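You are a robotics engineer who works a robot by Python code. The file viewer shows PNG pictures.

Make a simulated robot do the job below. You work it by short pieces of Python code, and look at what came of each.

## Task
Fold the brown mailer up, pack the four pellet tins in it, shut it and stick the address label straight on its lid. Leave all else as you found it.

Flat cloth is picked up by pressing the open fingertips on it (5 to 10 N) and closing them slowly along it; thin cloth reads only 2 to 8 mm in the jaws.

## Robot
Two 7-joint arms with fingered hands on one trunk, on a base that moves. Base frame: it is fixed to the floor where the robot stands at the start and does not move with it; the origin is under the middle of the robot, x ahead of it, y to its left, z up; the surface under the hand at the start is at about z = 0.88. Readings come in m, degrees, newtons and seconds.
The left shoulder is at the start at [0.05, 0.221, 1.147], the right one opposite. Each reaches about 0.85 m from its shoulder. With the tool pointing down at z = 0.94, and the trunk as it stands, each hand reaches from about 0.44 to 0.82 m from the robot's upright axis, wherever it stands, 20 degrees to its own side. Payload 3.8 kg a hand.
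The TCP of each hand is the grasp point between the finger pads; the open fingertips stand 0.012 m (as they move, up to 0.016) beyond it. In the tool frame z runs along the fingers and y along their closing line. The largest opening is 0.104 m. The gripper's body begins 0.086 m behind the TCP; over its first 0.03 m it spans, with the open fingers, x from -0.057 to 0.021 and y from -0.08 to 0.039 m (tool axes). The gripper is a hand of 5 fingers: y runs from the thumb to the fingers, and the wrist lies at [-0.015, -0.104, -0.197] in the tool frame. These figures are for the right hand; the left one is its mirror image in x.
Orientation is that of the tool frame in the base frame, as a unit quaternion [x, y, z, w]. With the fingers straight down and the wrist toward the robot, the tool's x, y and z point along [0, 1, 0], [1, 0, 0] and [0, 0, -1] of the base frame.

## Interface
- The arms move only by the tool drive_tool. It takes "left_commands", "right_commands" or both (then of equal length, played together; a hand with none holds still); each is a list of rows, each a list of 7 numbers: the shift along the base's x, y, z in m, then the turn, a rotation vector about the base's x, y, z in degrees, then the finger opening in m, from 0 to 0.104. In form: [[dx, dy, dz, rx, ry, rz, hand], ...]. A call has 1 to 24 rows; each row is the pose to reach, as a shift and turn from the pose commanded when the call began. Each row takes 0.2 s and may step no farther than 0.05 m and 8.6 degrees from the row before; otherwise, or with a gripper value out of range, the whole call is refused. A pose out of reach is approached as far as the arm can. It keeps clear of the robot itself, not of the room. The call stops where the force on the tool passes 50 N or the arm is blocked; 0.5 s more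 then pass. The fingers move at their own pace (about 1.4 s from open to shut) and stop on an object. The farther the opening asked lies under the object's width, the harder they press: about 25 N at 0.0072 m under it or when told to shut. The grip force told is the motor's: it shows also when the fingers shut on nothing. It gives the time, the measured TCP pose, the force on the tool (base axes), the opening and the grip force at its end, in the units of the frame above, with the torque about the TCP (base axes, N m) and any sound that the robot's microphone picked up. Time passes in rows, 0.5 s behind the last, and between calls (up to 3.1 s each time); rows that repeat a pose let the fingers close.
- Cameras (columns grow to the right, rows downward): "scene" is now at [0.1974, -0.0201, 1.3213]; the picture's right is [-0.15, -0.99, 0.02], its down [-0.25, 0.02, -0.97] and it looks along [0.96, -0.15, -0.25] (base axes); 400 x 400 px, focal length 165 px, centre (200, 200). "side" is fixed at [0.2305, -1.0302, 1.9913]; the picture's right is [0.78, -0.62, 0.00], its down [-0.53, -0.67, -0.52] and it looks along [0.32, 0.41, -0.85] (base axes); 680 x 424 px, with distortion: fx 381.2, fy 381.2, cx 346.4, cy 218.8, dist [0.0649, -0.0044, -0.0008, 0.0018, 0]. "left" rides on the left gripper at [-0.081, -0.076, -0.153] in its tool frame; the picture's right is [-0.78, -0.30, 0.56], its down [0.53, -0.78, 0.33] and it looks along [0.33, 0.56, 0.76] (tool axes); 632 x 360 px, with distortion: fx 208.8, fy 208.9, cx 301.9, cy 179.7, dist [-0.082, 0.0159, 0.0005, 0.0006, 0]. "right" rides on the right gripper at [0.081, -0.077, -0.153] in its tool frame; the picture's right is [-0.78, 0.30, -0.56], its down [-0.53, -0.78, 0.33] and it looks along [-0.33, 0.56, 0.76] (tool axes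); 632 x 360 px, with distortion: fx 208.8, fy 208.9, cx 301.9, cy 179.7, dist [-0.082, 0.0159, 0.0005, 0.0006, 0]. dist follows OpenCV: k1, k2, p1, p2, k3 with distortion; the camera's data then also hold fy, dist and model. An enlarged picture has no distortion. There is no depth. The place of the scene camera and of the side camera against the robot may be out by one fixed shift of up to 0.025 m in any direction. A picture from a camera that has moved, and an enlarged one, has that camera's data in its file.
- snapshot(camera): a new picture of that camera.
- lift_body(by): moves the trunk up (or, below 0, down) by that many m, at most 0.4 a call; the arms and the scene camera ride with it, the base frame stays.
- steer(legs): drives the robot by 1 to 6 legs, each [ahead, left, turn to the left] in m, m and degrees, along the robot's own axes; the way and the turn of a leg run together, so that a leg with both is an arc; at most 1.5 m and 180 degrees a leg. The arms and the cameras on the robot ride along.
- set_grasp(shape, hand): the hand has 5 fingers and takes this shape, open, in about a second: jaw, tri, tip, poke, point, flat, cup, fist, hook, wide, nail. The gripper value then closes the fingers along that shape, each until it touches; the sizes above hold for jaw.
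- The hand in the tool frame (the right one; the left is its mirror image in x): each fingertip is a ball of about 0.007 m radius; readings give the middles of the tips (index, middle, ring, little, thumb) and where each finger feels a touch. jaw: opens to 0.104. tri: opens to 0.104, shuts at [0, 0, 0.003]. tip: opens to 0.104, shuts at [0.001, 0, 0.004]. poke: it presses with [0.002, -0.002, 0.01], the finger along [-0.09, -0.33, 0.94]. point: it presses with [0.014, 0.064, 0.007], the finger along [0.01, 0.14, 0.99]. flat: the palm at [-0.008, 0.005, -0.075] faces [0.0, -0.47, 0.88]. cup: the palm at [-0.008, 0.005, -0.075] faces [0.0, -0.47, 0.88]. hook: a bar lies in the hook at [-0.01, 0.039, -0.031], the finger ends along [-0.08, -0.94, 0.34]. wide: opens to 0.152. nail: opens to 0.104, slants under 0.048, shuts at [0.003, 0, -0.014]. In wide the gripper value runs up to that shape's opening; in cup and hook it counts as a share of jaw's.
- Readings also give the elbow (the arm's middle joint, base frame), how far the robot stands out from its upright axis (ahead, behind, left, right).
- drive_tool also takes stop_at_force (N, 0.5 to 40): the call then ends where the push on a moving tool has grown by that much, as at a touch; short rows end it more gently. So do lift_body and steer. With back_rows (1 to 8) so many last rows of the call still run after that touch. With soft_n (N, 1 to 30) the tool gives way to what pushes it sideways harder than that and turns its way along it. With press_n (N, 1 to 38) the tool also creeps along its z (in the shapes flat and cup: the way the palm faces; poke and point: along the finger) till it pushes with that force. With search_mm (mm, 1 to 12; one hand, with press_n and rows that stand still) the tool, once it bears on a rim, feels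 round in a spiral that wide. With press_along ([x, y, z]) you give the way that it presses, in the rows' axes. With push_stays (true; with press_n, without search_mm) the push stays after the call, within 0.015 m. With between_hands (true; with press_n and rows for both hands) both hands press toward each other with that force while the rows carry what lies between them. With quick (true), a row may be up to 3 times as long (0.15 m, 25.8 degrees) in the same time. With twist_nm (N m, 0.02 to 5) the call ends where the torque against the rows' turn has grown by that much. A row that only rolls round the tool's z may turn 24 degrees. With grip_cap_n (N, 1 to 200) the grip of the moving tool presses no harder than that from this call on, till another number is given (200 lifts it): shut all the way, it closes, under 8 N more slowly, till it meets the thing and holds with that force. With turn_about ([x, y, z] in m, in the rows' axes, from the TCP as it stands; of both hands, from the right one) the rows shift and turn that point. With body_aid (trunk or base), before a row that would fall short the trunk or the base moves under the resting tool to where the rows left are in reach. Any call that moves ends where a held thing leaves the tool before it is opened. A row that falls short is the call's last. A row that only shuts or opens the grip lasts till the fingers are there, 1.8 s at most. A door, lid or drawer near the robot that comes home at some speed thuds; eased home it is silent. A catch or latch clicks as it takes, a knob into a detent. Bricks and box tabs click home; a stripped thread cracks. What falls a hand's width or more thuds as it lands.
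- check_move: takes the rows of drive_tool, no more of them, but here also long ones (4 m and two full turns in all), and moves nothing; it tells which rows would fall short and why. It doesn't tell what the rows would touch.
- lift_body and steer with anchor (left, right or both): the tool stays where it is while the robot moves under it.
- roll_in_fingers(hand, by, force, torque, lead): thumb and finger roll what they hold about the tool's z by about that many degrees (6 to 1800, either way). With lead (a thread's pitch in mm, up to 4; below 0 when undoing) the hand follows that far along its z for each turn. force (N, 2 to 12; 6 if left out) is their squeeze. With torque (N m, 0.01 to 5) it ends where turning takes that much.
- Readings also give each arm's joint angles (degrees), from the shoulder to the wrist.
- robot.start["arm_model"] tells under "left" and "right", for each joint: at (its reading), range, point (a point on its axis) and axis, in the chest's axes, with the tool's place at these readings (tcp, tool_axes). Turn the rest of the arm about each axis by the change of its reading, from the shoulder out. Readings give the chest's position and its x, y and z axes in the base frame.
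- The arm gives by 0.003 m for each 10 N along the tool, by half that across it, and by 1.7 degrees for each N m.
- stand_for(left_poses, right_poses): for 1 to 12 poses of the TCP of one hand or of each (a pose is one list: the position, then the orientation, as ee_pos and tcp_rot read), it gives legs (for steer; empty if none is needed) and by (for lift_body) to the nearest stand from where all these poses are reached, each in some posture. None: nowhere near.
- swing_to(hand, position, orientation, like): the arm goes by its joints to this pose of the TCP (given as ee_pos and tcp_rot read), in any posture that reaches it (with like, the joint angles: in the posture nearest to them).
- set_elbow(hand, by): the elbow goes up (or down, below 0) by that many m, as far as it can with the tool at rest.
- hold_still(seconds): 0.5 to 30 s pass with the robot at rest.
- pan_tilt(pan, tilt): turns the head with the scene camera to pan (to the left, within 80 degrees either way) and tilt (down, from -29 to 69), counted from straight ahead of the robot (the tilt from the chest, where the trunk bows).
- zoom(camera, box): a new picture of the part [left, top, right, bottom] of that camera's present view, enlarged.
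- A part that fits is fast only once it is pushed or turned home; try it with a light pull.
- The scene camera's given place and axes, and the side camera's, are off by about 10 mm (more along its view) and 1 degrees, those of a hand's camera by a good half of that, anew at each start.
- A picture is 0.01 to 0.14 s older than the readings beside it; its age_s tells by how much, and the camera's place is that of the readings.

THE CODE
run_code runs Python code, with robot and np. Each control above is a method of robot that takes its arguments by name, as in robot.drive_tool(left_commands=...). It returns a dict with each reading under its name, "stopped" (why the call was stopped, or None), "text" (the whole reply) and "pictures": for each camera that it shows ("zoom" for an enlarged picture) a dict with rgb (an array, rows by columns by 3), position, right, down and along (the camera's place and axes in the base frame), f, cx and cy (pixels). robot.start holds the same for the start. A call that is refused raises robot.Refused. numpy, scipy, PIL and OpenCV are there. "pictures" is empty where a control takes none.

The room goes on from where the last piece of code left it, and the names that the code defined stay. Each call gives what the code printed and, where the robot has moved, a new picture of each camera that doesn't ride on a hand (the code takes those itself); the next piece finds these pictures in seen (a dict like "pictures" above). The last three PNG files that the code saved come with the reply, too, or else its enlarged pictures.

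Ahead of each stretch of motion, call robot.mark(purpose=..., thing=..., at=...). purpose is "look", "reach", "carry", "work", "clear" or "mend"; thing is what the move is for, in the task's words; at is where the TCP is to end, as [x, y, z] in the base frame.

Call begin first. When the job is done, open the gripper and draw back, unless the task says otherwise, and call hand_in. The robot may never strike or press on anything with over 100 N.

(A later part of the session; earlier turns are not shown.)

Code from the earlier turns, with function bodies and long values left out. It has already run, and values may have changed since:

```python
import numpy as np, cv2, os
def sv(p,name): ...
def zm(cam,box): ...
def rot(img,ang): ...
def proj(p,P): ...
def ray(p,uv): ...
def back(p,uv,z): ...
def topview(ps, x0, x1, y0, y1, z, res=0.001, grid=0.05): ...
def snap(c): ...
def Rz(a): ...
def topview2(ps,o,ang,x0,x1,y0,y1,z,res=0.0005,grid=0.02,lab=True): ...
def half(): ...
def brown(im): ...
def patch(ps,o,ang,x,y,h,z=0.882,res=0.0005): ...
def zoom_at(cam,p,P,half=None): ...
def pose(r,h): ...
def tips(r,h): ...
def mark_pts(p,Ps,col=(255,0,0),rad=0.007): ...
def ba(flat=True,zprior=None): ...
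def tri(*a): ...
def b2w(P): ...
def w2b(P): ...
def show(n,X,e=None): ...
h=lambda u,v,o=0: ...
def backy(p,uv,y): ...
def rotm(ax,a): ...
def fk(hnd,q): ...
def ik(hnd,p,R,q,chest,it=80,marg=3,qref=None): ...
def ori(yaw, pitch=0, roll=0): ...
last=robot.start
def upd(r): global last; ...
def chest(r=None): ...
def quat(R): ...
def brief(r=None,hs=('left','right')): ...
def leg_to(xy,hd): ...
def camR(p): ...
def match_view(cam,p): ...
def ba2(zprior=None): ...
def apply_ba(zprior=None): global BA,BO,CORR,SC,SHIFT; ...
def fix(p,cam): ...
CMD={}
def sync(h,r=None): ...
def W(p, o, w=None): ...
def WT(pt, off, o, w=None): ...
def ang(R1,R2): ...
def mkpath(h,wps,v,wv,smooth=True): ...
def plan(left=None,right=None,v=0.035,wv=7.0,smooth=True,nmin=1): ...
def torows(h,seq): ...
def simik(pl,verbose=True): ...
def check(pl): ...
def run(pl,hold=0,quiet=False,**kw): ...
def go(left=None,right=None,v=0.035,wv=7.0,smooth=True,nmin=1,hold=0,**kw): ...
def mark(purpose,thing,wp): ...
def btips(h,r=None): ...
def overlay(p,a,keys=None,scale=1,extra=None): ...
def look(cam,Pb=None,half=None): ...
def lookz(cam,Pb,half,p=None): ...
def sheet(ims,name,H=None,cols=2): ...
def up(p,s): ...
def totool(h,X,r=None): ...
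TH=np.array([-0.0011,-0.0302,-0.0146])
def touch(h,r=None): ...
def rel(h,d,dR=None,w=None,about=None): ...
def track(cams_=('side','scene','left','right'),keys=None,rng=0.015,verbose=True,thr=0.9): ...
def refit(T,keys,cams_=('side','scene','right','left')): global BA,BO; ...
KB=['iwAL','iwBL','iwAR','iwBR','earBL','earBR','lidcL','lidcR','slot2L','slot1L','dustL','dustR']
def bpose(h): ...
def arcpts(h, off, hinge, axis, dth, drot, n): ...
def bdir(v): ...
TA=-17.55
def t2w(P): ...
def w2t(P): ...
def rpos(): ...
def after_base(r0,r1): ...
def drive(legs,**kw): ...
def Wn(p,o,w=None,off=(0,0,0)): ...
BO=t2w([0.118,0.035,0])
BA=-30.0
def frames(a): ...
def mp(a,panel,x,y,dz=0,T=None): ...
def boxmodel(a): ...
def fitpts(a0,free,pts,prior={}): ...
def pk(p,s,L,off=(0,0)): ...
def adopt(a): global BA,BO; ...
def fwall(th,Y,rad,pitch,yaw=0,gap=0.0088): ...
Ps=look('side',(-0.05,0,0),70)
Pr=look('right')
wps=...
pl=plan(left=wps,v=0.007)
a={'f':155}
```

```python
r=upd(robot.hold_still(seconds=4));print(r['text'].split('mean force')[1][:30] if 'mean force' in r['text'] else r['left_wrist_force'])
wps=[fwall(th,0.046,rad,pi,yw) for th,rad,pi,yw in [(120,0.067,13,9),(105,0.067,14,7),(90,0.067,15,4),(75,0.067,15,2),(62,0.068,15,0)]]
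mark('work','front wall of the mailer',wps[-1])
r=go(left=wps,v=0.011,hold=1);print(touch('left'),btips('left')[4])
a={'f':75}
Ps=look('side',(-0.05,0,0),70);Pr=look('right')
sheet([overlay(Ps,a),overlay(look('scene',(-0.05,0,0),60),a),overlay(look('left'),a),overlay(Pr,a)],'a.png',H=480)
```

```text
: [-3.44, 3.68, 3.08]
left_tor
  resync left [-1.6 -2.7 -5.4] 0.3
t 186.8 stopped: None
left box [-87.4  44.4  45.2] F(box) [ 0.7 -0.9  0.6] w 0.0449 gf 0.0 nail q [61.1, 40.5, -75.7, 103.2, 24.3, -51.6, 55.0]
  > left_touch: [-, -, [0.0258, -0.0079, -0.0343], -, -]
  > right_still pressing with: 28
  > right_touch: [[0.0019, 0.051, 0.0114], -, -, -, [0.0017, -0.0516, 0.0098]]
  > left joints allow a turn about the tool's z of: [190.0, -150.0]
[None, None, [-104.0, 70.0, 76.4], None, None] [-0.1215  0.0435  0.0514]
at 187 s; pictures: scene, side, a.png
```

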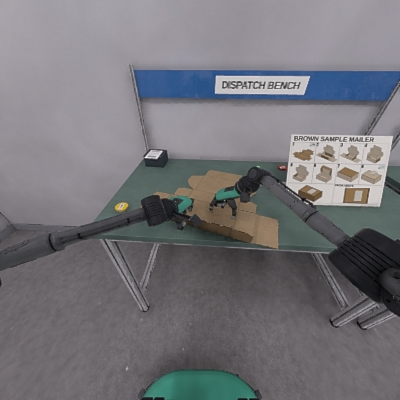

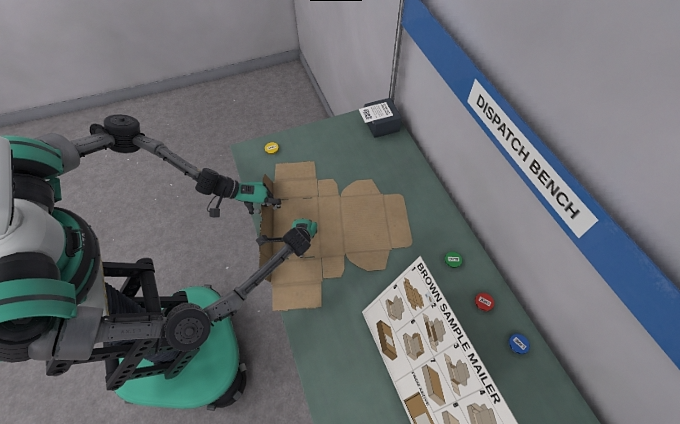

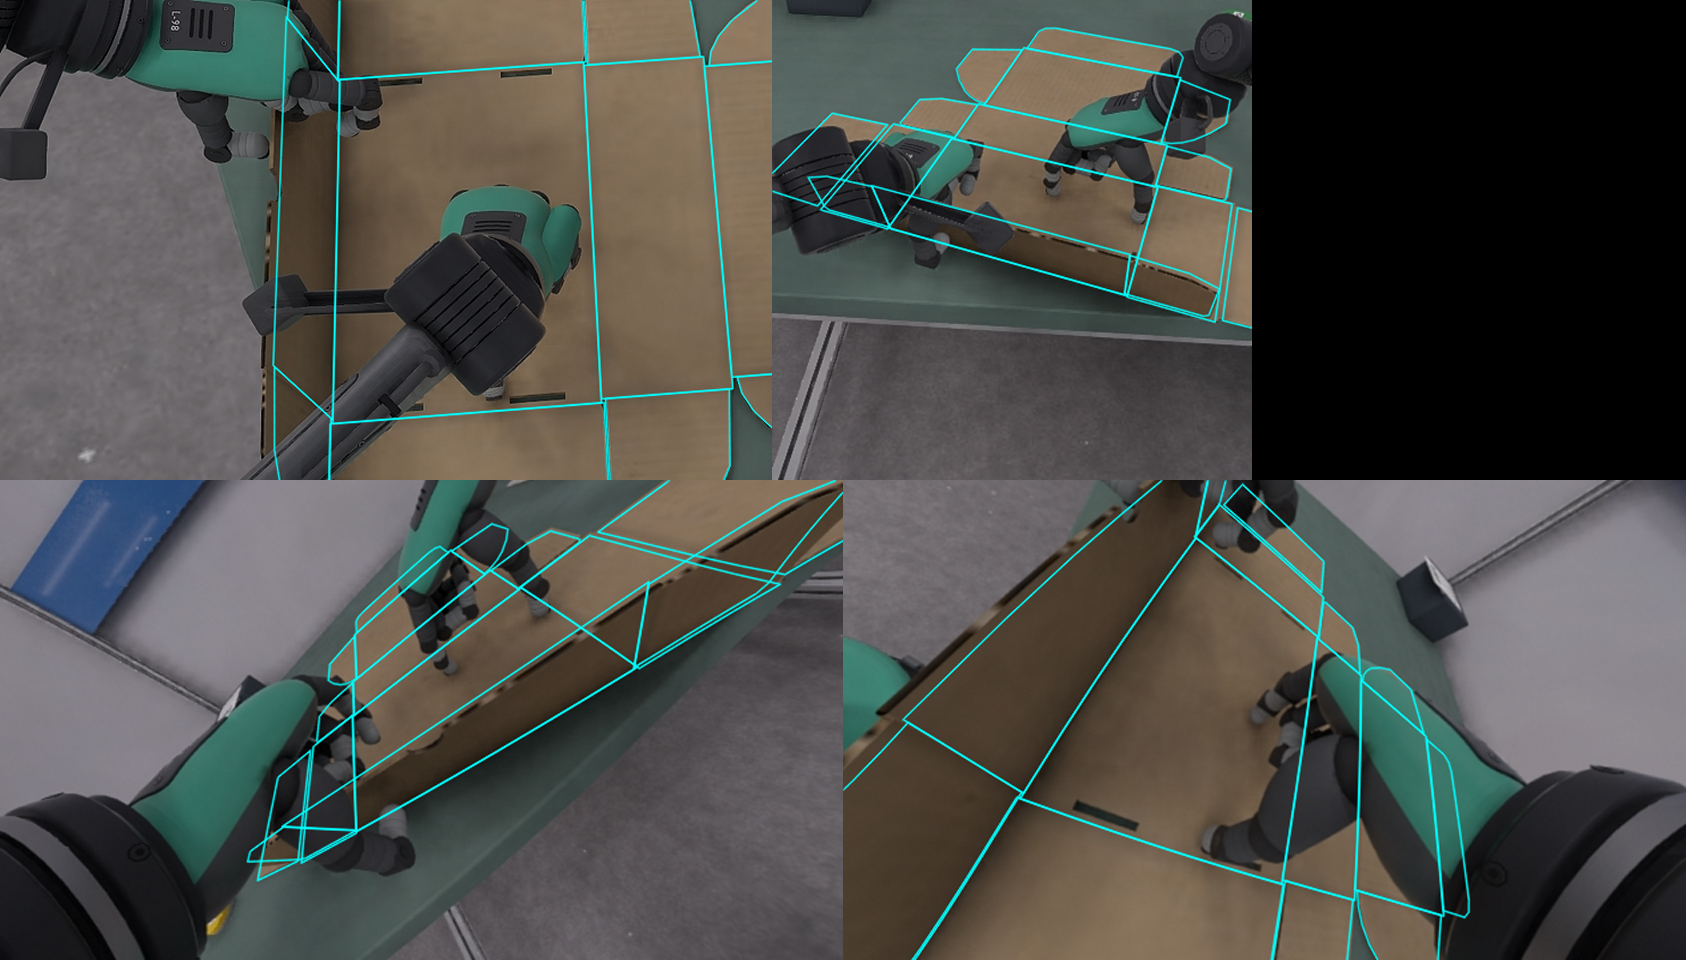

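```python
wp=W((-0.092,0.035,0.105),(0,10),0.05)
mark('clear','front wall of the mailer',wp)
r=go(left=[rel('left',(0.002,0,0.015)),wp],v=0.02,quiet=True)
def scan(p,a0,key,vals,panels,scale=1):
    # edge score of the model's outline against picture p for each value of one angle
    g=cv2.GaussianBlur(p['rgb'].astype(np.float32),(0,0),1.0); gx=cv2.Sobel(g,cv2.CV_32F,1,0);gy=cv2.Sobel(g,cv2.CV_32F,0,1);out=[]
    for v in vals:
        a=dict(a0);a[key]=v;M=boxmodel(a);sc=[]
        for k in panels:
            poly=M[k]
            for i in range(len(poly)-1):
                Q=b2w(np.linspace(poly[i],poly[i+1],max(3,int(np.linalg.norm(poly[i+1]-poly[i])/0.003))))
                if (((Q-p['position'])@p['along'])<0.02).any(): continue
                uv=proj(p,Q)-0.5;t=np.gradient(uv,axis=0);t/=np.linalg.norm(t,axis=1)[:,None]+1e-9
                ok=(uv[:,0]>1)&(uv[:,1]>1)&(uv[:,0]<g.shape[1]-2)&(uv[:,1]<g.shape[0]-2);u=np.round(uv[ok]).astype(int)
                sc+=list(np.minimum(np.linalg.norm(gx[u[:,1],u[:,0]]*t[ok,1:2]-gy[u[:,1],u[:,0]]*t[ok,0:1],axis=1),60))
        out.append(np.sum(sc))
    out=np.array(out);i=np.argsort(-out)[:3];return [(float(vals[j]),round(float(out[j]/max(np.median(out),1)),2)) for j in i]
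Ps=look('side',(-0.05,0,0),80);Pr=look('right');Pl=look('left')
for p in (Ps,Pr,Pl): print(scan(p,{},'f',np.arange(55,100,0.5),['f','efR','efL']))
a={'f':75}
sheet([overlay(Ps,a),overlay(look('scene',(-0.05,0,0),60),a),overlay(Pl,a),overlay(Pr,a)],'a.png',H=480)
```

```text
[(69.5, 1.81), (68.5, 1.79), (69.0, 1.79)]
[(97.5, 2.75), (98.0, 2.72), (98.5, 2.6)]
[(71.0, 1.83), (72.5, 1.82), (70.5, 1.81)]
at 188 s; pictures: scene, side, a.png
```

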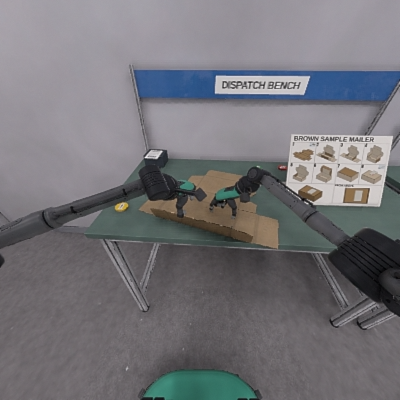

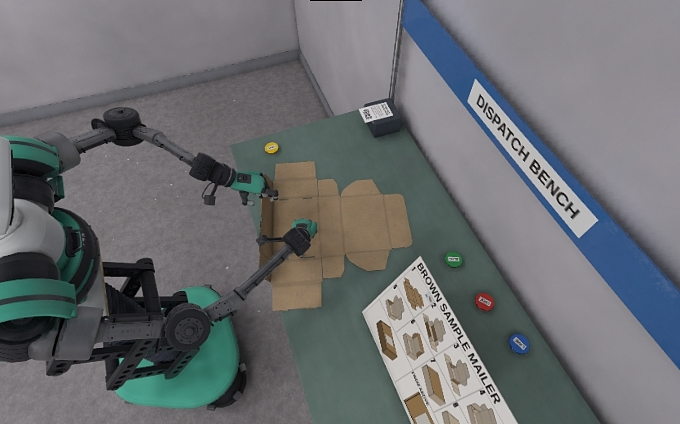

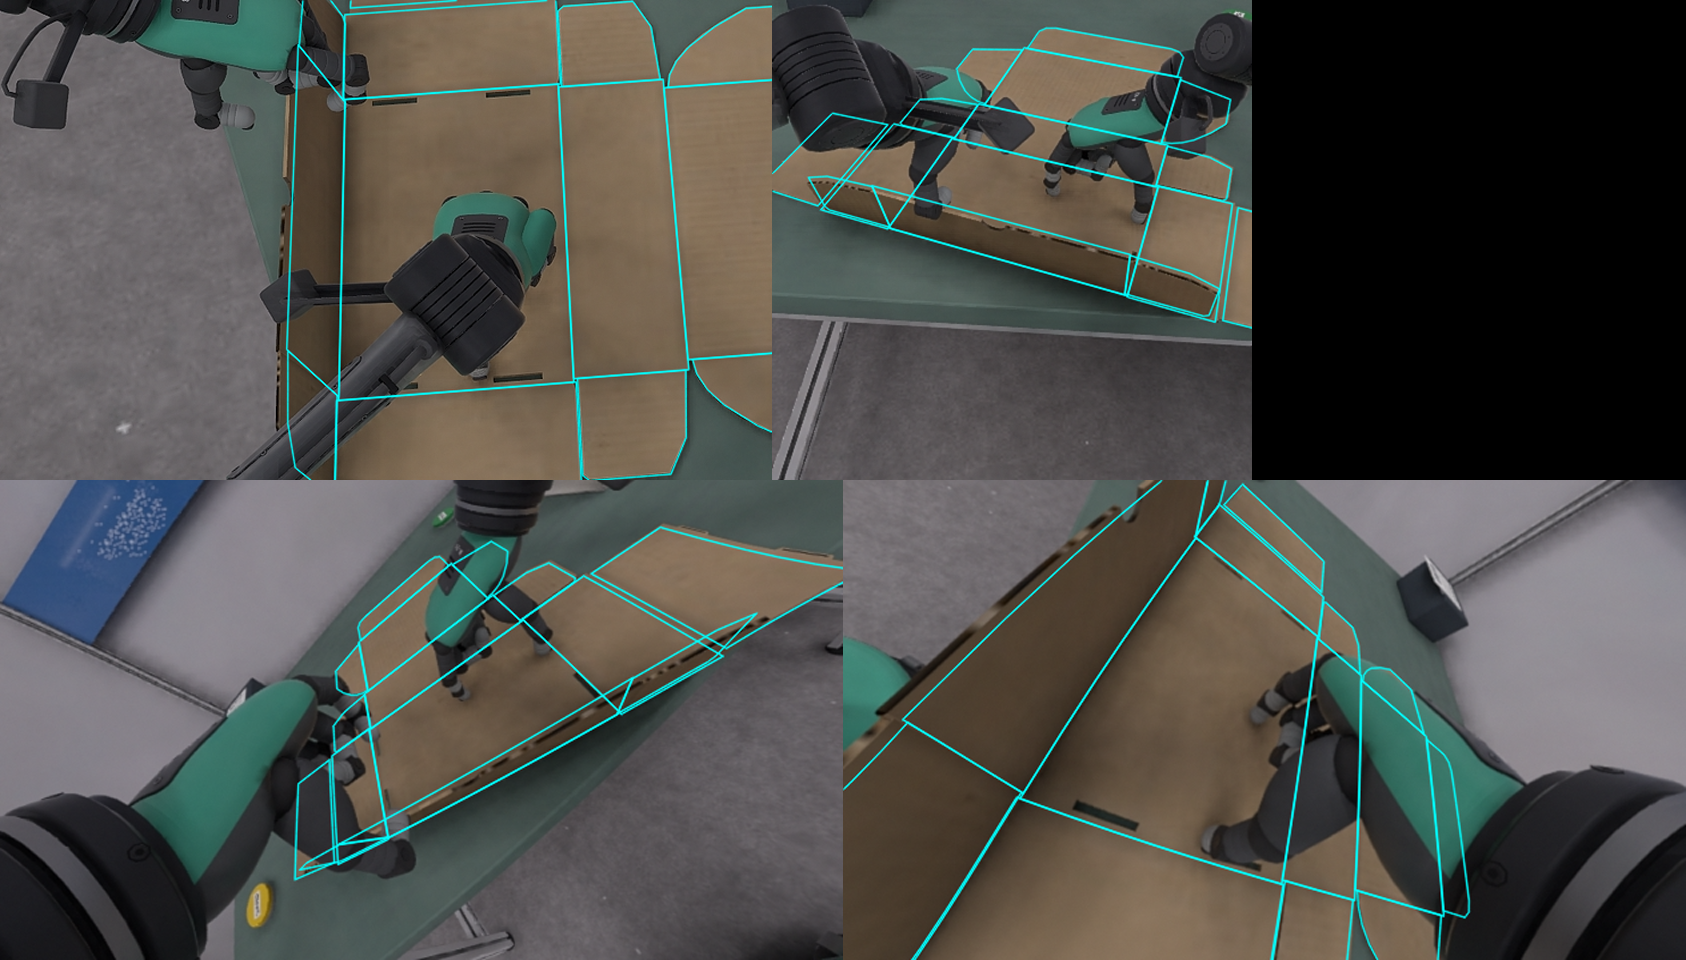

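```python
ST={'f':70}
def fw_pt(th,rad,Y): t=np.radians(th); return np.array([-0.079-rad*np.cos(t),Y,0.001+rad*np.sin(t)])
wp=WT(fw_pt(70,0.056,0.028),(0,0,0.003),(0,20),0.03)
mark('reach','front wall of the mailer',wp)
r=upd(robot.set_grasp(shape='jaw',hand='left'));CMD['left'][2]=0.104
r=go(left=[WT(fw_pt(70,0.08,0.028),(0,0,0.003),(0,18),0.06),wp],v=0.015,quiet=True)
r=go(left=[[wp[0],wp[1],0.0]],hold=0,grip_cap_n=15);print(r['left_fingertips'],touch('left'))
Ps=look('side',(-0.05,0,0),70);Pl=look('left')
sheet([overlay(Ps,ST),overlay(look('scene',(-0.05,0,0),60),ST),overlay(Pl,ST),overlay(look('right'),ST)],'a.png',H=480)
```

```text
t 192.7 stopped: None
left box [-98.3  29.9  56.4] F(box) [-0.2 -0.8  0.3] w 0.0 gf 15.7 jaw q [58.5, 42.0, -75.2, 109.1, 15.9, -52.5, 60.7]
  > left_mean force: [0.07, 0.13, 0.21]
  > left_touch: [[-0.0059, -0.0014, 0.0037], [0.0112, -0.0013, 0.0032], [0.0275, -0.0006, 0.0012], [0.043, -0.0019, -0.012], [-0.0001, -0.0039, 0.002]]
  > right_mean force: [0.33, -1.1, 28.72]
  > right_still pressing with: 28
  > right_touch: [[0.0023, 0.0511, 0.0114], -, -, -, [0.002, -0.0527, 0.0101]]
  > left joints allow a turn about the tool's z of: [40.0, -130.0]
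[[-0.005, 0.0033, 0.0036], [0.0111, 0.0052, 0.0038], [0.028, 0.0043, 0.0009], [0.0432, 0.004, -0.0117], [-0.0002, -0.0093, 0.0029]] [[-98.3, 24.1, 52.5], [-98.4, 41.2, 53.1], [-98.4, 57.5, 55.3], [-104.0, 72.9, 67.3], [-101.3, 29.9, 53.2]]
at 193 s; pictures: scene, side, a.png
```

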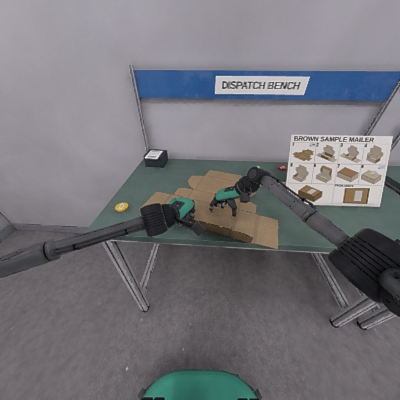

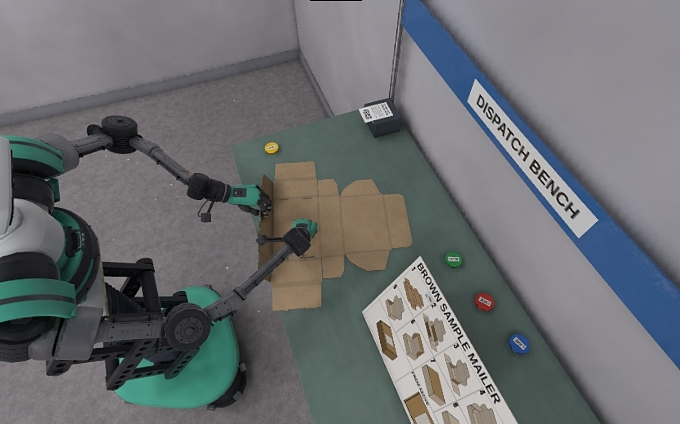

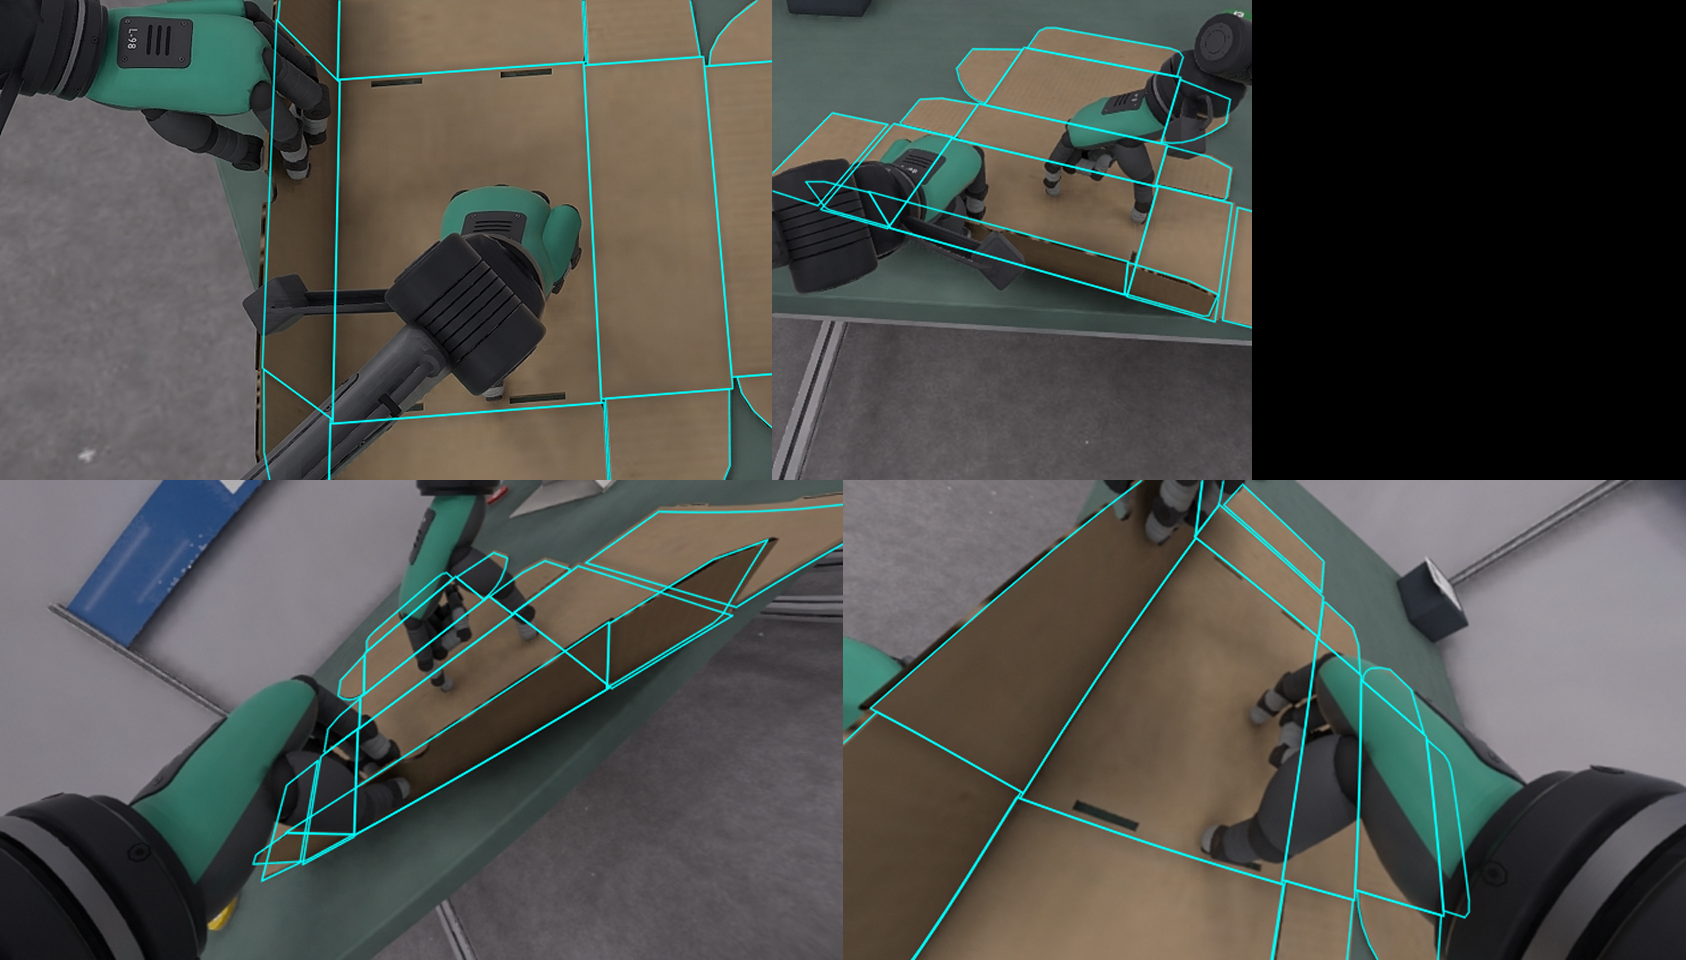

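```python
BOn=t2w([0.042,0.05,0]);BAn=TA
rp,rh=rpos();print('robot in new box',(rp-BOn)@Rz(BAn),rh-BAn)
PT=np.array([0.014,0.064,0.0])
def flap_pt(th,s,Y,gap=0.010):
    t=np.radians(th);return np.array([0.079+s*np.cos(t)+gap*np.sin(t),Y,0.001+s*np.sin(t)-gap*np.cos(t)])
ch=chest()
def wn2b(P): return (np.asarray(P)-BOn)@Rz(BAn)
for yaw,pitch,roll in ((10,0,55),(25,0,50),(15,15,50),(20,25,45)):
    q=np.array(last['right_joint angles']);print(yaw,pitch,roll)
    for P in [(0.21,-0.2,0.06),(0.21,-0.2,0.014),(0.21,-0.148,0.014)]+[flap_pt(t,0.135,-0.148) for t in (30,60,90,125)]:
        p,R,_=Wn(P,(yaw,pitch,roll),None,PT); q,e,pts=ik('right',p,R,q,ch,marg=1,it=200)
        print('  ',np.round(P,3),np.round(q),round(e,3),'j6',np.round(wn2b(pts[5]),2),'elbow',np.round(wn2b(pts[3]),2))
q=np.array(last['left_joint angles'])
for P,o in (((-0.1,0.028,0.19),(0,20,0)),((0.0,0.02,0.012),(-80,0,40)),((0.0,0.02,0.012),(-70,0,35))):
    p,R,_=Wn(P,o); q,e,pts=ik('left',p,R,q,ch,marg=1,it=200);print('L',P,np.round(q),round(e,3),'j6',np.round(wn2b(pts[5]),2),'elbow',np.round(wn2b(pts[3]),2))
```

```text
robot in new box [-0.5336 -0.0307  0.    ] 3.3500000000000014
10 0 55
   [ 0.21 -0.2   0.06] [ 68.  20. -27.  10. 100. -65. -28.] 0.003 j6 [ 0.07 -0.4   0.15] elbow [-0.23 -0.32  0.26]
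   [ 0.21  -0.2    0.014] [ 59.  23. -30.  21. 105. -58. -26.] 0.016 j6 [ 0.05 -0.4   0.11] elbow [-0.25 -0.33  0.22]
   [ 0.21  -0.148  0.014] [ 68.  13. -29.   3. 105. -60. -34.] 0.014 j6 [ 0.06 -0.35  0.11] elbow [-0.22 -0.28  0.25]
   [ 0.201 -0.148  0.06 ] [ 72.  14. -30.   3. 104. -64. -30.] 0.009 j6 [ 0.08 -0.36  0.15] elbow [-0.22 -0.29  0.27]
   [ 0.155 -0.148  0.113] [ 76.  16. -30.   3. 101. -75. -27.] 0.049 j6 [ 0.09 -0.37  0.19] elbow [-0.21 -0.3   0.29]
   [ 0.089 -0.148  0.136] [ 76.  17.  -9.   3.  80. -87. -27.] 0.094 j6 [ 0.09 -0.39  0.19] elbow [-0.22 -0.31  0.3 ]
   [ 0.01  -0.148  0.117] [ 70.  18.  -8.   3.  84. -95. -33.] 0.139 j6 [ 0.06 -0.4   0.13] elbow [-0.23 -0.32  0.27]
25 0 50
   [ 0.21 -0.2   0.06] [ 68.  25. -39.  20. 105. -67. -30.] 0.038 j6 [ 0.08 -0.41  0.18] elbow [-0.24 -0.34  0.26]
   [ 0.21  -0.2    0.014] [ 65.  25. -46.  20. 113. -62. -34.] 0.048 j6 [ 0.07 -0.4   0.14] elbow [-0.24 -0.34  0.24]
   [ 0.21  -0.148  0.014] [ 66.  22. -51.  20. 117. -59. -32.] 0.04 j6 [ 0.07 -0.36  0.14] elbow [-0.24 -0.32  0.24]
   [ 0.201 -0.148  0.06 ] [ 70.  23. -54.  20. 119. -64. -29.] 0.024 j6 [ 0.09 -0.36  0.17] elbow [-0.23 -0.32  0.26]
   [ 0.155 -0.148  0.113] [ 66.  34. -54.  42. 119. -67. -17.] 0.0 j6 [ 0.07 -0.37  0.22] elbow [-0.25 -0.38  0.25]
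   [ 0.089 -0.148  0.136] [ 57.  51. -52.  74. 119. -58.  -4.] 0.0 j6 [ 0.01 -0.37  0.24] elbow [-0.31 -0.45  0.25]
   [ 0.01  -0.148  0.117] [ 44.  65. -50.  95. 123. -48.  -3.] 0.0 j6 [-0.07 -0.37  0.22] elbow [-0.37 -0.5   0.26]
15 15 50
   [ 0.21 -0.2   0.06] [ 47.  28. -24.  46.  99. -48. -18.] 0.0 j6 [ 0.04 -0.38  0.13] elbow [-0.29 -0.36  0.18]
   [ 0.21  -0.2    0.014] [ 50.  23. -21.  32. 102. -49. -31.] 0.0 j6 [ 0.04 -0.38  0.09] elbow [-0.27 -0.34  0.19]
   [ 0.21  -0.148  0.014] [ 47.  21. -24.  40.  99. -43. -24.] 0.0 j6 [ 0.04 -0.33  0.09] elbow [-0.28 -0.33  0.17]
   [ 0.201 -0.148  0.06 ] [ 44.  27. -28.  56.  95. -42.  -9.] 0.0 j6 [ 0.03 -0.33  0.13] elbow [-0.3  -0.36  0.17]
   [ 0.155 -0.148  0.113] [ 37.  40. -30.  79.  89. -39.  10.] 0.0 j6 [-0.02 -0.33  0.19] elbow [-0.34 -0.41  0.17]
   [ 0.089 -0.148  0.136] [ 26.  51. -27. 100.  85. -35.  24.] 0.0 j6 [-0.08 -0.33  0.21] elbow [-0.38 -0.46  0.19]
   [ 0.01  -0.148  0.117] [  8.  63. -22. 116.  82. -23.  31.] 0.0 j6 [-0.16 -0.33  0.19] elbow [-0.44 -0.5   0.22]
20 25 45
   [ 0.21 -0.2   0.06] [ 42.  28. -22.  52. 100. -41. -25.] 0.0 j6 [ 0.02 -0.37  0.12] elbow [-0.3  -0.36  0.17]
   [ 0.21  -0.2    0.014] [ 44.  23. -18.  39. 104. -42. -39.] 0.0 j6 [ 0.02 -0.37  0.07] elbow [-0.29 -0.34  0.16]
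   [ 0.21  -0.148  0.014] [ 42.  20. -22.  45. 101. -36. -33.] 0.0 j6 [ 0.02 -0.32  0.07] elbow [-0.3  -0.33  0.15]
   [ 0.201 -0.148  0.06 ] [ 39.  27. -27.  60.  95. -34. -16.] 0.0 j6 [ 0.01 -0.32  0.12] elbow [-0.31 -0.36  0.15]
   [ 0.155 -0.148  0.113] [ 33.  40. -30.  83.  86. -30.   7.] 0.0 j6 [-0.03 -0.32  0.17] elbow [-0.35 -0.42  0.17]
   [ 0.089 -0.148  0.136] [ 23.  52. -28. 103.  77. -25.  25.] 0.0 j6 [-0.1  -0.32  0.19] elbow [-0.39 -0.47  0.19]
   [ 0.01  -0.148  0.117] [  4.  62. -22. 118.  65. -16.  39.] 0.0 j6 [-0.18 -0.32  0.17] elbow [-0.45 -0.5   0.21]
L (-0.1, 0.028, 0.19) [ 65.  36. -68. 134.  18. -98.  73.] 0.0 j6 [-0.27  0.04  0.34] elbow [-0.31  0.35  0.24]
L (0.0, 0.02, 0.012) [  79.   38. -103.  101.   32.  -28.   -0.] 0.0 j6 [-0.13  0.1   0.17] elbow [-0.3   0.36  0.29]
L (0.0, 0.02, 0.012) [ 77.  36. -99. 100.  32. -37.   7.] 0.0 j6 [-0.13  0.08  0.18] elbow [-0.29  0.35  0.28]
at 193 s; pictures: none, as the robot has not moved
```

```python
OR=(15,15,50)
wp=Wn((0.2,-0.245,0.09),OR,0.104,PT)
mark('reach','lid flap of the mailer',wp)
pl=plan(right=[rel('right',(0,0,0.03)),wp],v=0.03);simik(pl)
r=run(pl,quiet=True)
r=upd(robot.set_grasp(shape='point',hand='right'));brief();print(r['right_fingertips'])
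Pb=w2b(pose(last,'right')[0])
Za=lookz('side',Pb+[-0.02,-0.04,0],57);Zb=lookz('scene',Pb+[-0.02,-0.04,0],36);Zc=look('right');Zd=lookz('left',Pb,53)
tt=tips(last,'right')
sheet([mark_pts(Za,tt),mark_pts(Zb,tt),mark_pts(Zc,tt),mark_pts(Zd,tt)],'a.png',H=600)
```

```text
right 13 rows; worst 0.0 q end [ 46.  34. -21.  50. 100. -53. -16.] elbow [-0.26 -0.47  0.19] wrist [ 0.06 -0.42  0.16]
  resync right [  1.8  -6.2 -20.9] 1.0
t 197.5 stopped: None
left box [-96.5  29.8  55.7] F(box) [-0.5 -1.1  1.6] w 0.0001 gf 14.7 jaw q [58.5, 42.1, -75.2, 109.2, 16.0, -52.6, 60.7]
right box [ 120.2 -229.4   47.5] F(box) [ 0.3 -0.9  0.2] w 0.0001 gf 0.0 point q [45.9, 32.3, -19.8, 46.6, 100.6, -54.3, -19.9]
  > left_touch: [[-0.0065, -0.0005, 0.0038], [0.0096, -0.0018, 0.0035], [0.0268, -0.0025, 0.002], [0.0422, -0.003, -0.0123], [-0.0008, -0.0035, 0.0024]]
[[0.0142, 0.066, -0.0024], [-0.0103, -0.0065, -0.0557], [-0.0242, -0.0107, -0.0592], [-0.0367, -0.011, -0.0605], [0.0186, 0.0316, -0.0275]]
at 197 s; pictures: scene, side
```

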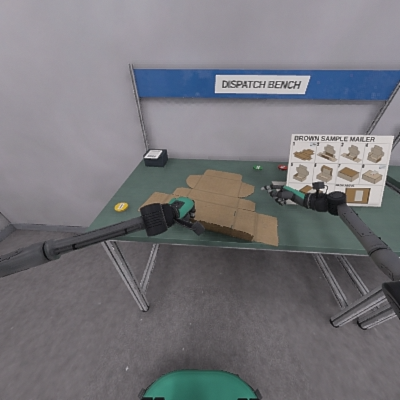

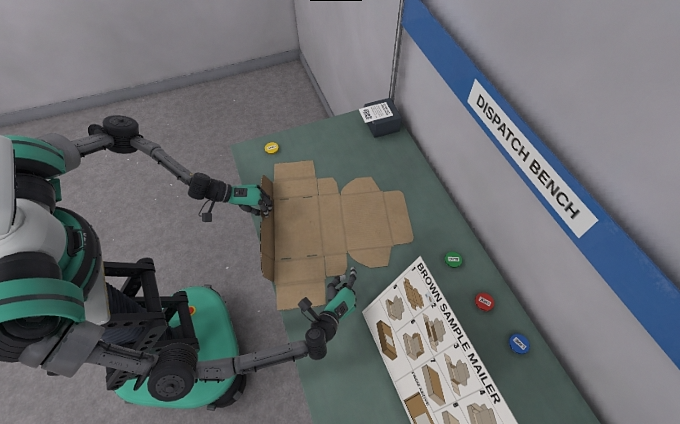

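```python
Pb=w2b(pose(last,'right')[0])
Za=lookz('side',Pb+[-0.02,-0.04,0],57);Zb=lookz('scene',Pb+[-0.02,-0.04,0],36);Zc=look('right');Zd=lookz('left',Pb,53)
tt=tips(last,'right')
sheet([mark_pts(Za,tt),mark_pts(Zb,tt),mark_pts(Zc,tt),overlay(look('side',(0.1,0,0),120),ST)],'b.png',H=600)
T1=track(('side',),keys=KB,rng=0.025,verbose=False);refit(T1,KB)
```

```text
shift 3.7 2.5 turn 1.8 rms 0.7
at 197 s; pictures: none, as the robot has not moved
```

```python
sheet([mark_pts(Za,tt),mark_pts(Zb,tt),mark_pts(Zc,tt),overlay(look('side',(0.1,0,0),120),ST)],'b.png',H=500)
print(btips('right'),touch('left'))
```

```text
[[ 0.1667 -0.2085  0.0704]
 [ 0.1152 -0.2862  0.0729]
 [ 0.1162 -0.2979  0.0637]
 [ 0.1201 -0.3059  0.0548]
 [ 0.1371 -0.2364  0.0838]] [[-98.7, 23.9, 52.0], [-99.5, 40.1, 51.9], [-100.1, 57.3, 53.1], [-104.8, 72.8, 66.5], [-101.8, 29.7, 52.3]]
at 197 s; pictures: b.png
```

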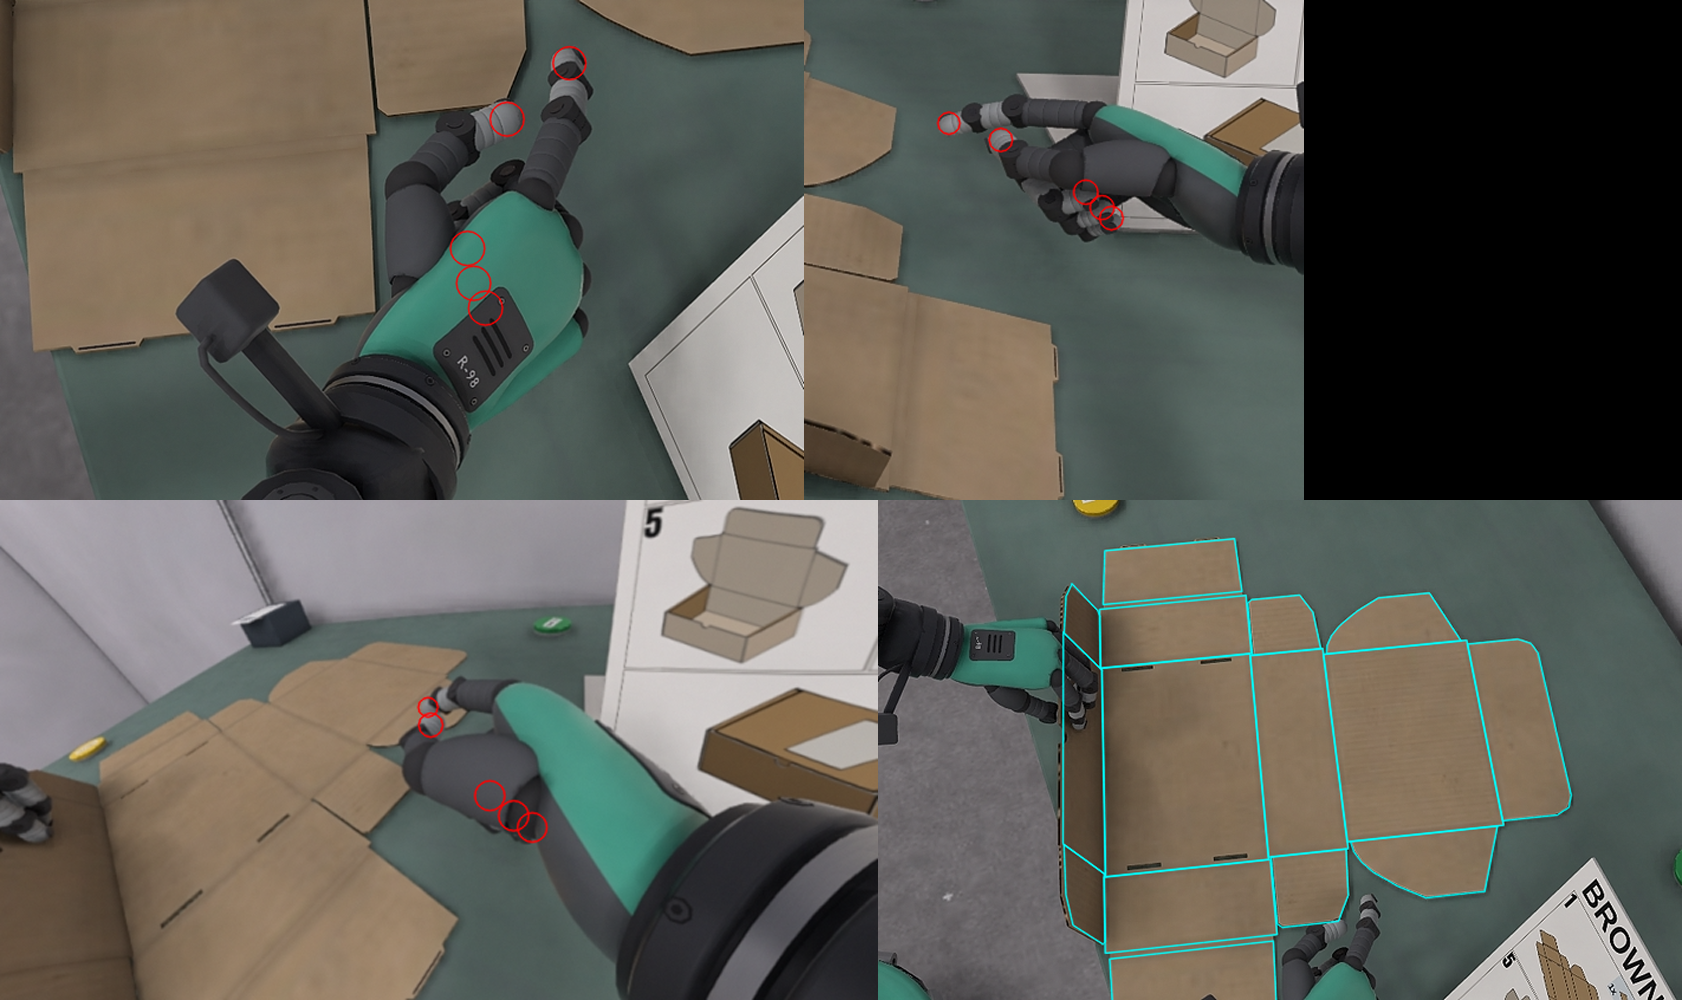

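```python
sa=500/423;sb=1.25
for n,a_,b_ in [('idx tip',(568,62),(949,124)),('DIP',(567,76),(970,117)),('PIP',(572,120),(1012,108)),('MCP',(535,197),(1105,115)),('th tip',(505,118),(1001,140)),('IP',(455,126),(1013,160)),('thMCP',(410,180),(1073,163)),('CMC',(415,290),(1165,178)),('flange',(400,405),(1262,205))]:
    X,e=tri((Za,np.array(a_)/sa),(Zb,(np.array(b_)-[804,0])/sb));print(n,np.round(totool('right',X)*1000,1),e,'mm/px side',round(np.linalg.norm(X-Za['position'])/Za['f']/sa*1000,3))
p,R=pose(last,'right');ch=chest();_,_,pts,axs=fk('right',last['right_joint angles'])
print('j6,j7 in tool',totool('right',pts[5]@ch[1].T+ch[0]),totool('right',pts[6]@ch[1].T+ch[0]),'axis7',(ch[1]@axs[6])@R)
print('cam cube', totool('right',Za['position']+ray(Za,np.array((228,310))/sa)*np.linalg.norm(fix(snap('right'),'right')['position']-Za['position'])))
```

```text
idx tip [14.6 65.5 -2.2] [0.3 0.3] mm/px side 0.429
DIP [ 16.4  61.9 -15.5] [0.5 0.5] mm/px side 0.424
PIP [ 12.3  55.8 -40. ] [0.9 0.9] mm/px side 0.417
MCP [ 11.4  25.6 -82.4] [2.6 2.6] mm/px side 0.404
th tip [ 19.5  30.9 -27.6] [0.1 0.1] mm/px side 0.42
IP [ 26.4   9.7 -29.5] [2.1 2.1] mm/px side 0.418
thMCP [ 31.4 -15.1 -58.4] [1.2 1.2] mm/px side 0.408
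CMC [  8.3 -31.4 -95.1] [0.8 0.8] mm/px side 0.401
flange [ -12.7  -55.1 -128.9] [1.1 1.1] mm/px side 0.396
j6,j7 in tool [-0.0134 -0.1056 -0.1968] [-0.0135 -0.0724 -0.153 ] axis7 [-0.0001  0.6035  0.7974]
cam cube [ 0.0734 -0.0902 -0.1497]
at 197 s; pictures: none, as the robot has not moved
```

```python
from scipy.optimize import brentq
MCP=np.array([[0.008,0.024,-0.082],[-0.011,0.027,-0.081],[-0.030,0.022,-0.084],[-0.047,0.012,-0.090],[0.008,-0.031,-0.095]])
LEN=[(0.05,0.025,0.016),(0.052,0.027,0.016),(0.05,0.025,0.016),(0.043,0.021,0.015),(0.046,0.038,0.023)]
def chain(base,tip,L,bulge,ratio):
    d=tip-base;D=np.linalg.norm(d);u=d/D;v=bulge-(bulge@u)*u;v/=np.linalg.norm(v)
    def pts(q): a=np.array([0,q,q*(1+ratio)]);return np.cumsum(np.array(L)*np.exp(-1j*a))
    q=0 if D>=sum(L)-1e-4 else (2.0 if abs(pts(2.0)[-1])>D else brentq(lambda q:abs(pts(q)[-1])-D,0,2.0))
    z_=pts(q);z_=z_*D/z_[-1];return [base]+[base+c.real*u+c.imag*v for c in z_]
def hand_model(ft,h='right'):
    ft=np.array(ft,float).copy()
    if h=='left': ft[:,0]*=-1
    S_=[]
    def cap(a,b,r0,r1,n):
        k=max(2,int(np.linalg.norm(np.array(b)-a)/0.006)+1)
        for s in np.linspace(0,1,k): S_.append((*(np.array(a)*(1-s)+np.array(b)*s),r0*(1-s)+r1*s,n))
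    for i,n in enumerate(['index','middle','ring','little']):
        c=chain(MCP[i],ft[i],LEN[i],np.array([0,0.75,0.35 if ft[i][2]<-0.035 else -0.3]),0.7)
        cap(c[0],c[1],0.011,0.009,n+'1');cap(c[1],c[2],0.009,0.008,n+'2');cap(c[2],c[3],0.008,0.0075,n+'3')
        cap(MCP[i]+[0,-0.004,-0.004],np.array([-0.013+(MCP[i][0]+0.02)*0.55,-0.045,-0.122]),0.015,0.02,'palm')
    c=chain(MCP[4],ft[4],LEN[4],np.array([0.25,-1,0.0]),1.3)
    cap(c[0],c[1],0.017,0.012,'thumb1');cap(c[1],c[2],0.011,0.009,'thumb2');cap(c[2],c[3],0.009,0.008,'thumb3')
    cap((-0.013,-0.055,-0.129),(-0.0135,-0.104,-0.197),0.033,0.036,'wrist');S_.append((-0.0135,-0.104,-0.197,0.052,'wrist'))
    S_.append((0.078,-0.084,-0.160,0.026,'camera'));cap((0.02,-0.08,-0.165),(0.07,-0.084,-0.16),0.012,0.012,'camera')
    C_=np.array([s[:3] for s in S_]);
    if h=='left': C_[:,0]*=-1
    return C_,np.array([s[3] for s in S_]),np.array([s[4] for s in S_])
def polydist(Q,poly):
    o=poly[0];n=np.cross(poly[1]-o,poly[-1]-o);n/=np.linalg.norm(n);hgt=(Q-o)@n;Pj=Q-hgt[:,None]*n
    ins=np.ones(len(Q),bool);best=np.full(len(Q),9.);cen=poly.mean(0)
    for i in range(len(poly)):
        a_,b_=poly[i],poly[(i+1)%len(poly)];e=b_-a_;t=np.clip((Q-a_)@e/(e@e),0,1);best=np.minimum(best,np.linalg.norm(Q-a_-t[:,None]*e,axis=1))
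        m=np.cross(n,e);m*=np.sign((cen-a_)@m);ins&=((Pj-a_)@m>=0)
    return np.where(ins,np.abs(hgt),best)-0.001
STAND=np.array([[0.23,-0.315,0],[0.385,-0.315,0.28],[0.385,-0.85,0.28],[0.23,-0.85,0]])
def clear(h,wp,ft,a,frame=None,thr=0.008,other=None,skip=()):
    C_,rad,nm=hand_model(ft,h);Wd=wp[0]+C_@wp[1].T; bo,ba=frame or (BO,BA);Q=(Wd-bo)@Rz(ba);out={}
    def add(k,d):
        for n in set(nm[d<thr]):
            if n not in skip: out[n+'-'+k]=int(round(d[nm==n].min()*1000))
    if a is not None:
        for k,poly in boxmodel(a).items(): add(k,polydist(Q,poly)-rad)
    Tq=w2t(Wd);add('bench',np.where(Tq[:,0]>0,Tq[:,2],np.hypot(Tq[:,0],np.maximum(Tq[:,2],0)))-rad);add('stand',polydist(Tq,STAND)-rad-0.01)
    if other is not None:
        h2,wp2,ft2=other;C2,r2,n2=hand_model(ft2,h2);W2=wp2[0]+C2@wp2[1].T
        add('other',(np.linalg.norm(Wd[:,None]-W2[None],axis=2)-r2[None]).min(1)-rad-0.01)
    return out
FT={('point',):np.array(last['right_fingertips'])}
def jaw(w,h='right'):
    o=np.array([[0.006,0.059,0.003],[-0.011,0.059,0.004],[-0.028,0.06,0],[-0.043,0.057,-0.019],[0,-0.06,0.002]]);s=np.array([[0.006,0.007,0.004],[-0.011,0.007,0.004],[-0.027,0.008,0],[-0.042,0.01,-0.012],[0,-0.008,0.003]])
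    f=s+(o-s)*w/0.104
    if h=='left': f[:,0]*=-1
    return f
def tilted(pit,rol):
    # blank rigidly tilted about its far edge / far-left corner, in the new frame
    Q=rotm((0,1,0),np.radians(pit))@rotm((1,0,0),np.radians(-rol)); c=np.array([0.383,0.095,0]);t=c-Q@c
    return Q,t,{'f':70,'pitch':pit,'roll':-rol,'x':t[0]*1000,'y':t[1]*1000,'z':t[2]*1000}
PT=np.array([0.0142,0.066,-0.0024]);NF=(BOn,BAn)
for pit,rol in((20,8),(26,4),(14,12)):
    Q,t,a=tilted(pit,rol);print(pit,rol,'flap edge',mp(a,'dR',236,-178))
    for o in (OR,(25,15,50),(15,10,45)):
        for P in((0.24,-0.215,0.045),(0.24,-0.157,0.045)):
            print('  ',o,P,clear('right',Wn(P,o,None,PT),FT[('point',)],a,NF))
for th in (15,30,60,90,110,125):
    wp=Wn(flap_pt(th,0.161,-0.157),OR,None,PT);wl=Wn((0.003,0.02,0.011),(-80,0,40))
    print(th,clear('right',wp,FT[('point',)],{'f':70,'b':th},NF,other=('left',wl,jaw(0.104,'left'))),clear('left',wl,jaw(0.104,'left'),{'f':70,'b':th},NF))
```

```text
20 8 flap edge [ 0.2614 -0.1777  0.0861]
   (15, 15, 50) (0.24, -0.215, 0.045) {'camera-iR': 1}
   (15, 15, 50) (0.24, -0.157, 0.045) {'camera-iR': -26}
   (25, 15, 50) (0.24, -0.215, 0.045) {'palm-stand': 3}
   (25, 15, 50) (0.24, -0.157, 0.045) {'camera-iR': -23}
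   (15, 10, 45) (0.24, -0.215, 0.045) {'camera-iR': 2}
   (15, 10, 45) (0.24, -0.157, 0.045) {'camera-iR': -11}
26 4 flap edge [ 0.2627 -0.1798  0.0812]
   (15, 15, 50) (0.24, -0.215, 0.045) {'camera-iR': 1}
   (15, 15, 50) (0.24, -0.157, 0.045) {'camera-iR': -16}
   (25, 15, 50) (0.24, -0.215, 0.045) {'palm-stand': 3}
   (25, 15, 50) (0.24, -0.157, 0.045) {'camera-iR': -22}
   (15, 10, 45) (0.24, -0.215, 0.045) {'camera-iR': -4}
   (15, 10, 45) (0.24, -0.157, 0.045) {'camera-iR': -20}
14 12 flap edge [ 0.2577 -0.1743  0.0913]
   (15, 15, 50) (0.24, -0.215, 0.045) {'camera-iR': 6}
   (15, 15, 50) (0.24, -0.157, 0.045) {'camera-iR': -15}
   (25, 15, 50) (0.24, -0.215, 0.045) {'palm-stand': 3}
   (25, 15, 50) (0.24, -0.157, 0.045) {'camera-iR': -15}
   (15, 10, 45) (0.24, -0.215, 0.045) {}
   (15, 10, 45) (0.24, -0.157, 0.045) {'camera-iR': -11}
15 {'thumb3-dR': 4, 'index3-dR': -8, 'index1-dR': 6, 'index2-dR': -8, 'little3-bench': 4, 'ring2-bench': 8, 'ring1-bench': 8, 'little2-bench': 4, 'little1-bench': 5} {'thumb3-base': -1, 'middle3-base': 6, 'index2-base': 6, 'index3-base': -5, 'middle3-bench': 8, 'thumb3-bench': 1, 'index3-bench': -3}
30 {'index3-dR': -8, 'index1-dR': 7, 'index2-dR': -8} {'thumb3-base': -1, 'middle3-base': 6, 'index2-base': 6, 'index3-base': -5, 'middle3-bench': 8, 'thumb3-bench': 1, 'index3-bench': -3}
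60 {'index3-dR': -7, 'index1-dR': 6, 'index2-dR': -7} {'thumb3-base': -1, 'middle3-base': 6, 'index2-base': 6, 'index3-base': -5, 'middle3-bench': 8, 'thumb3-bench': 1, 'index3-bench': -3}
90 {'index3-dR': -4, 'index1-dR': 1, 'index2-dR': -9} {'thumb3-base': -1, 'middle3-base': 6, 'index2-base': 6, 'index3-base': -5, 'middle3-bench': 8, 'thumb3-bench': 1, 'index3-bench': -3}
110 {'index3-dR': -1, 'index1-dR': -1, 'index2-dR': -4} {'thumb3-base': -1, 'middle3-base': 6, 'index2-base': 6, 'index3-base': -5, 'middle3-bench': 8, 'thumb3-bench': 1, 'index3-bench': -3}
125 {'thumb3-dR': 3, 'index3-dR': 1, 'index1-dR': 2, 'index2-dR': 0} {'thumb3-base': -1, 'middle3-base': 6, 'index2-base': 6, 'index3-base': -5, 'little3-b': -1, 'little2-b': 1, 'little3-l': 0, 'little2-l': 0, 'little1-l': 1, 'palm-l': 1, 'middle3-bench': 8, 'thumb3-bench': 1, 'index3-bench': -3}
at 197 s; pictures: none, as the robot has not moved
```

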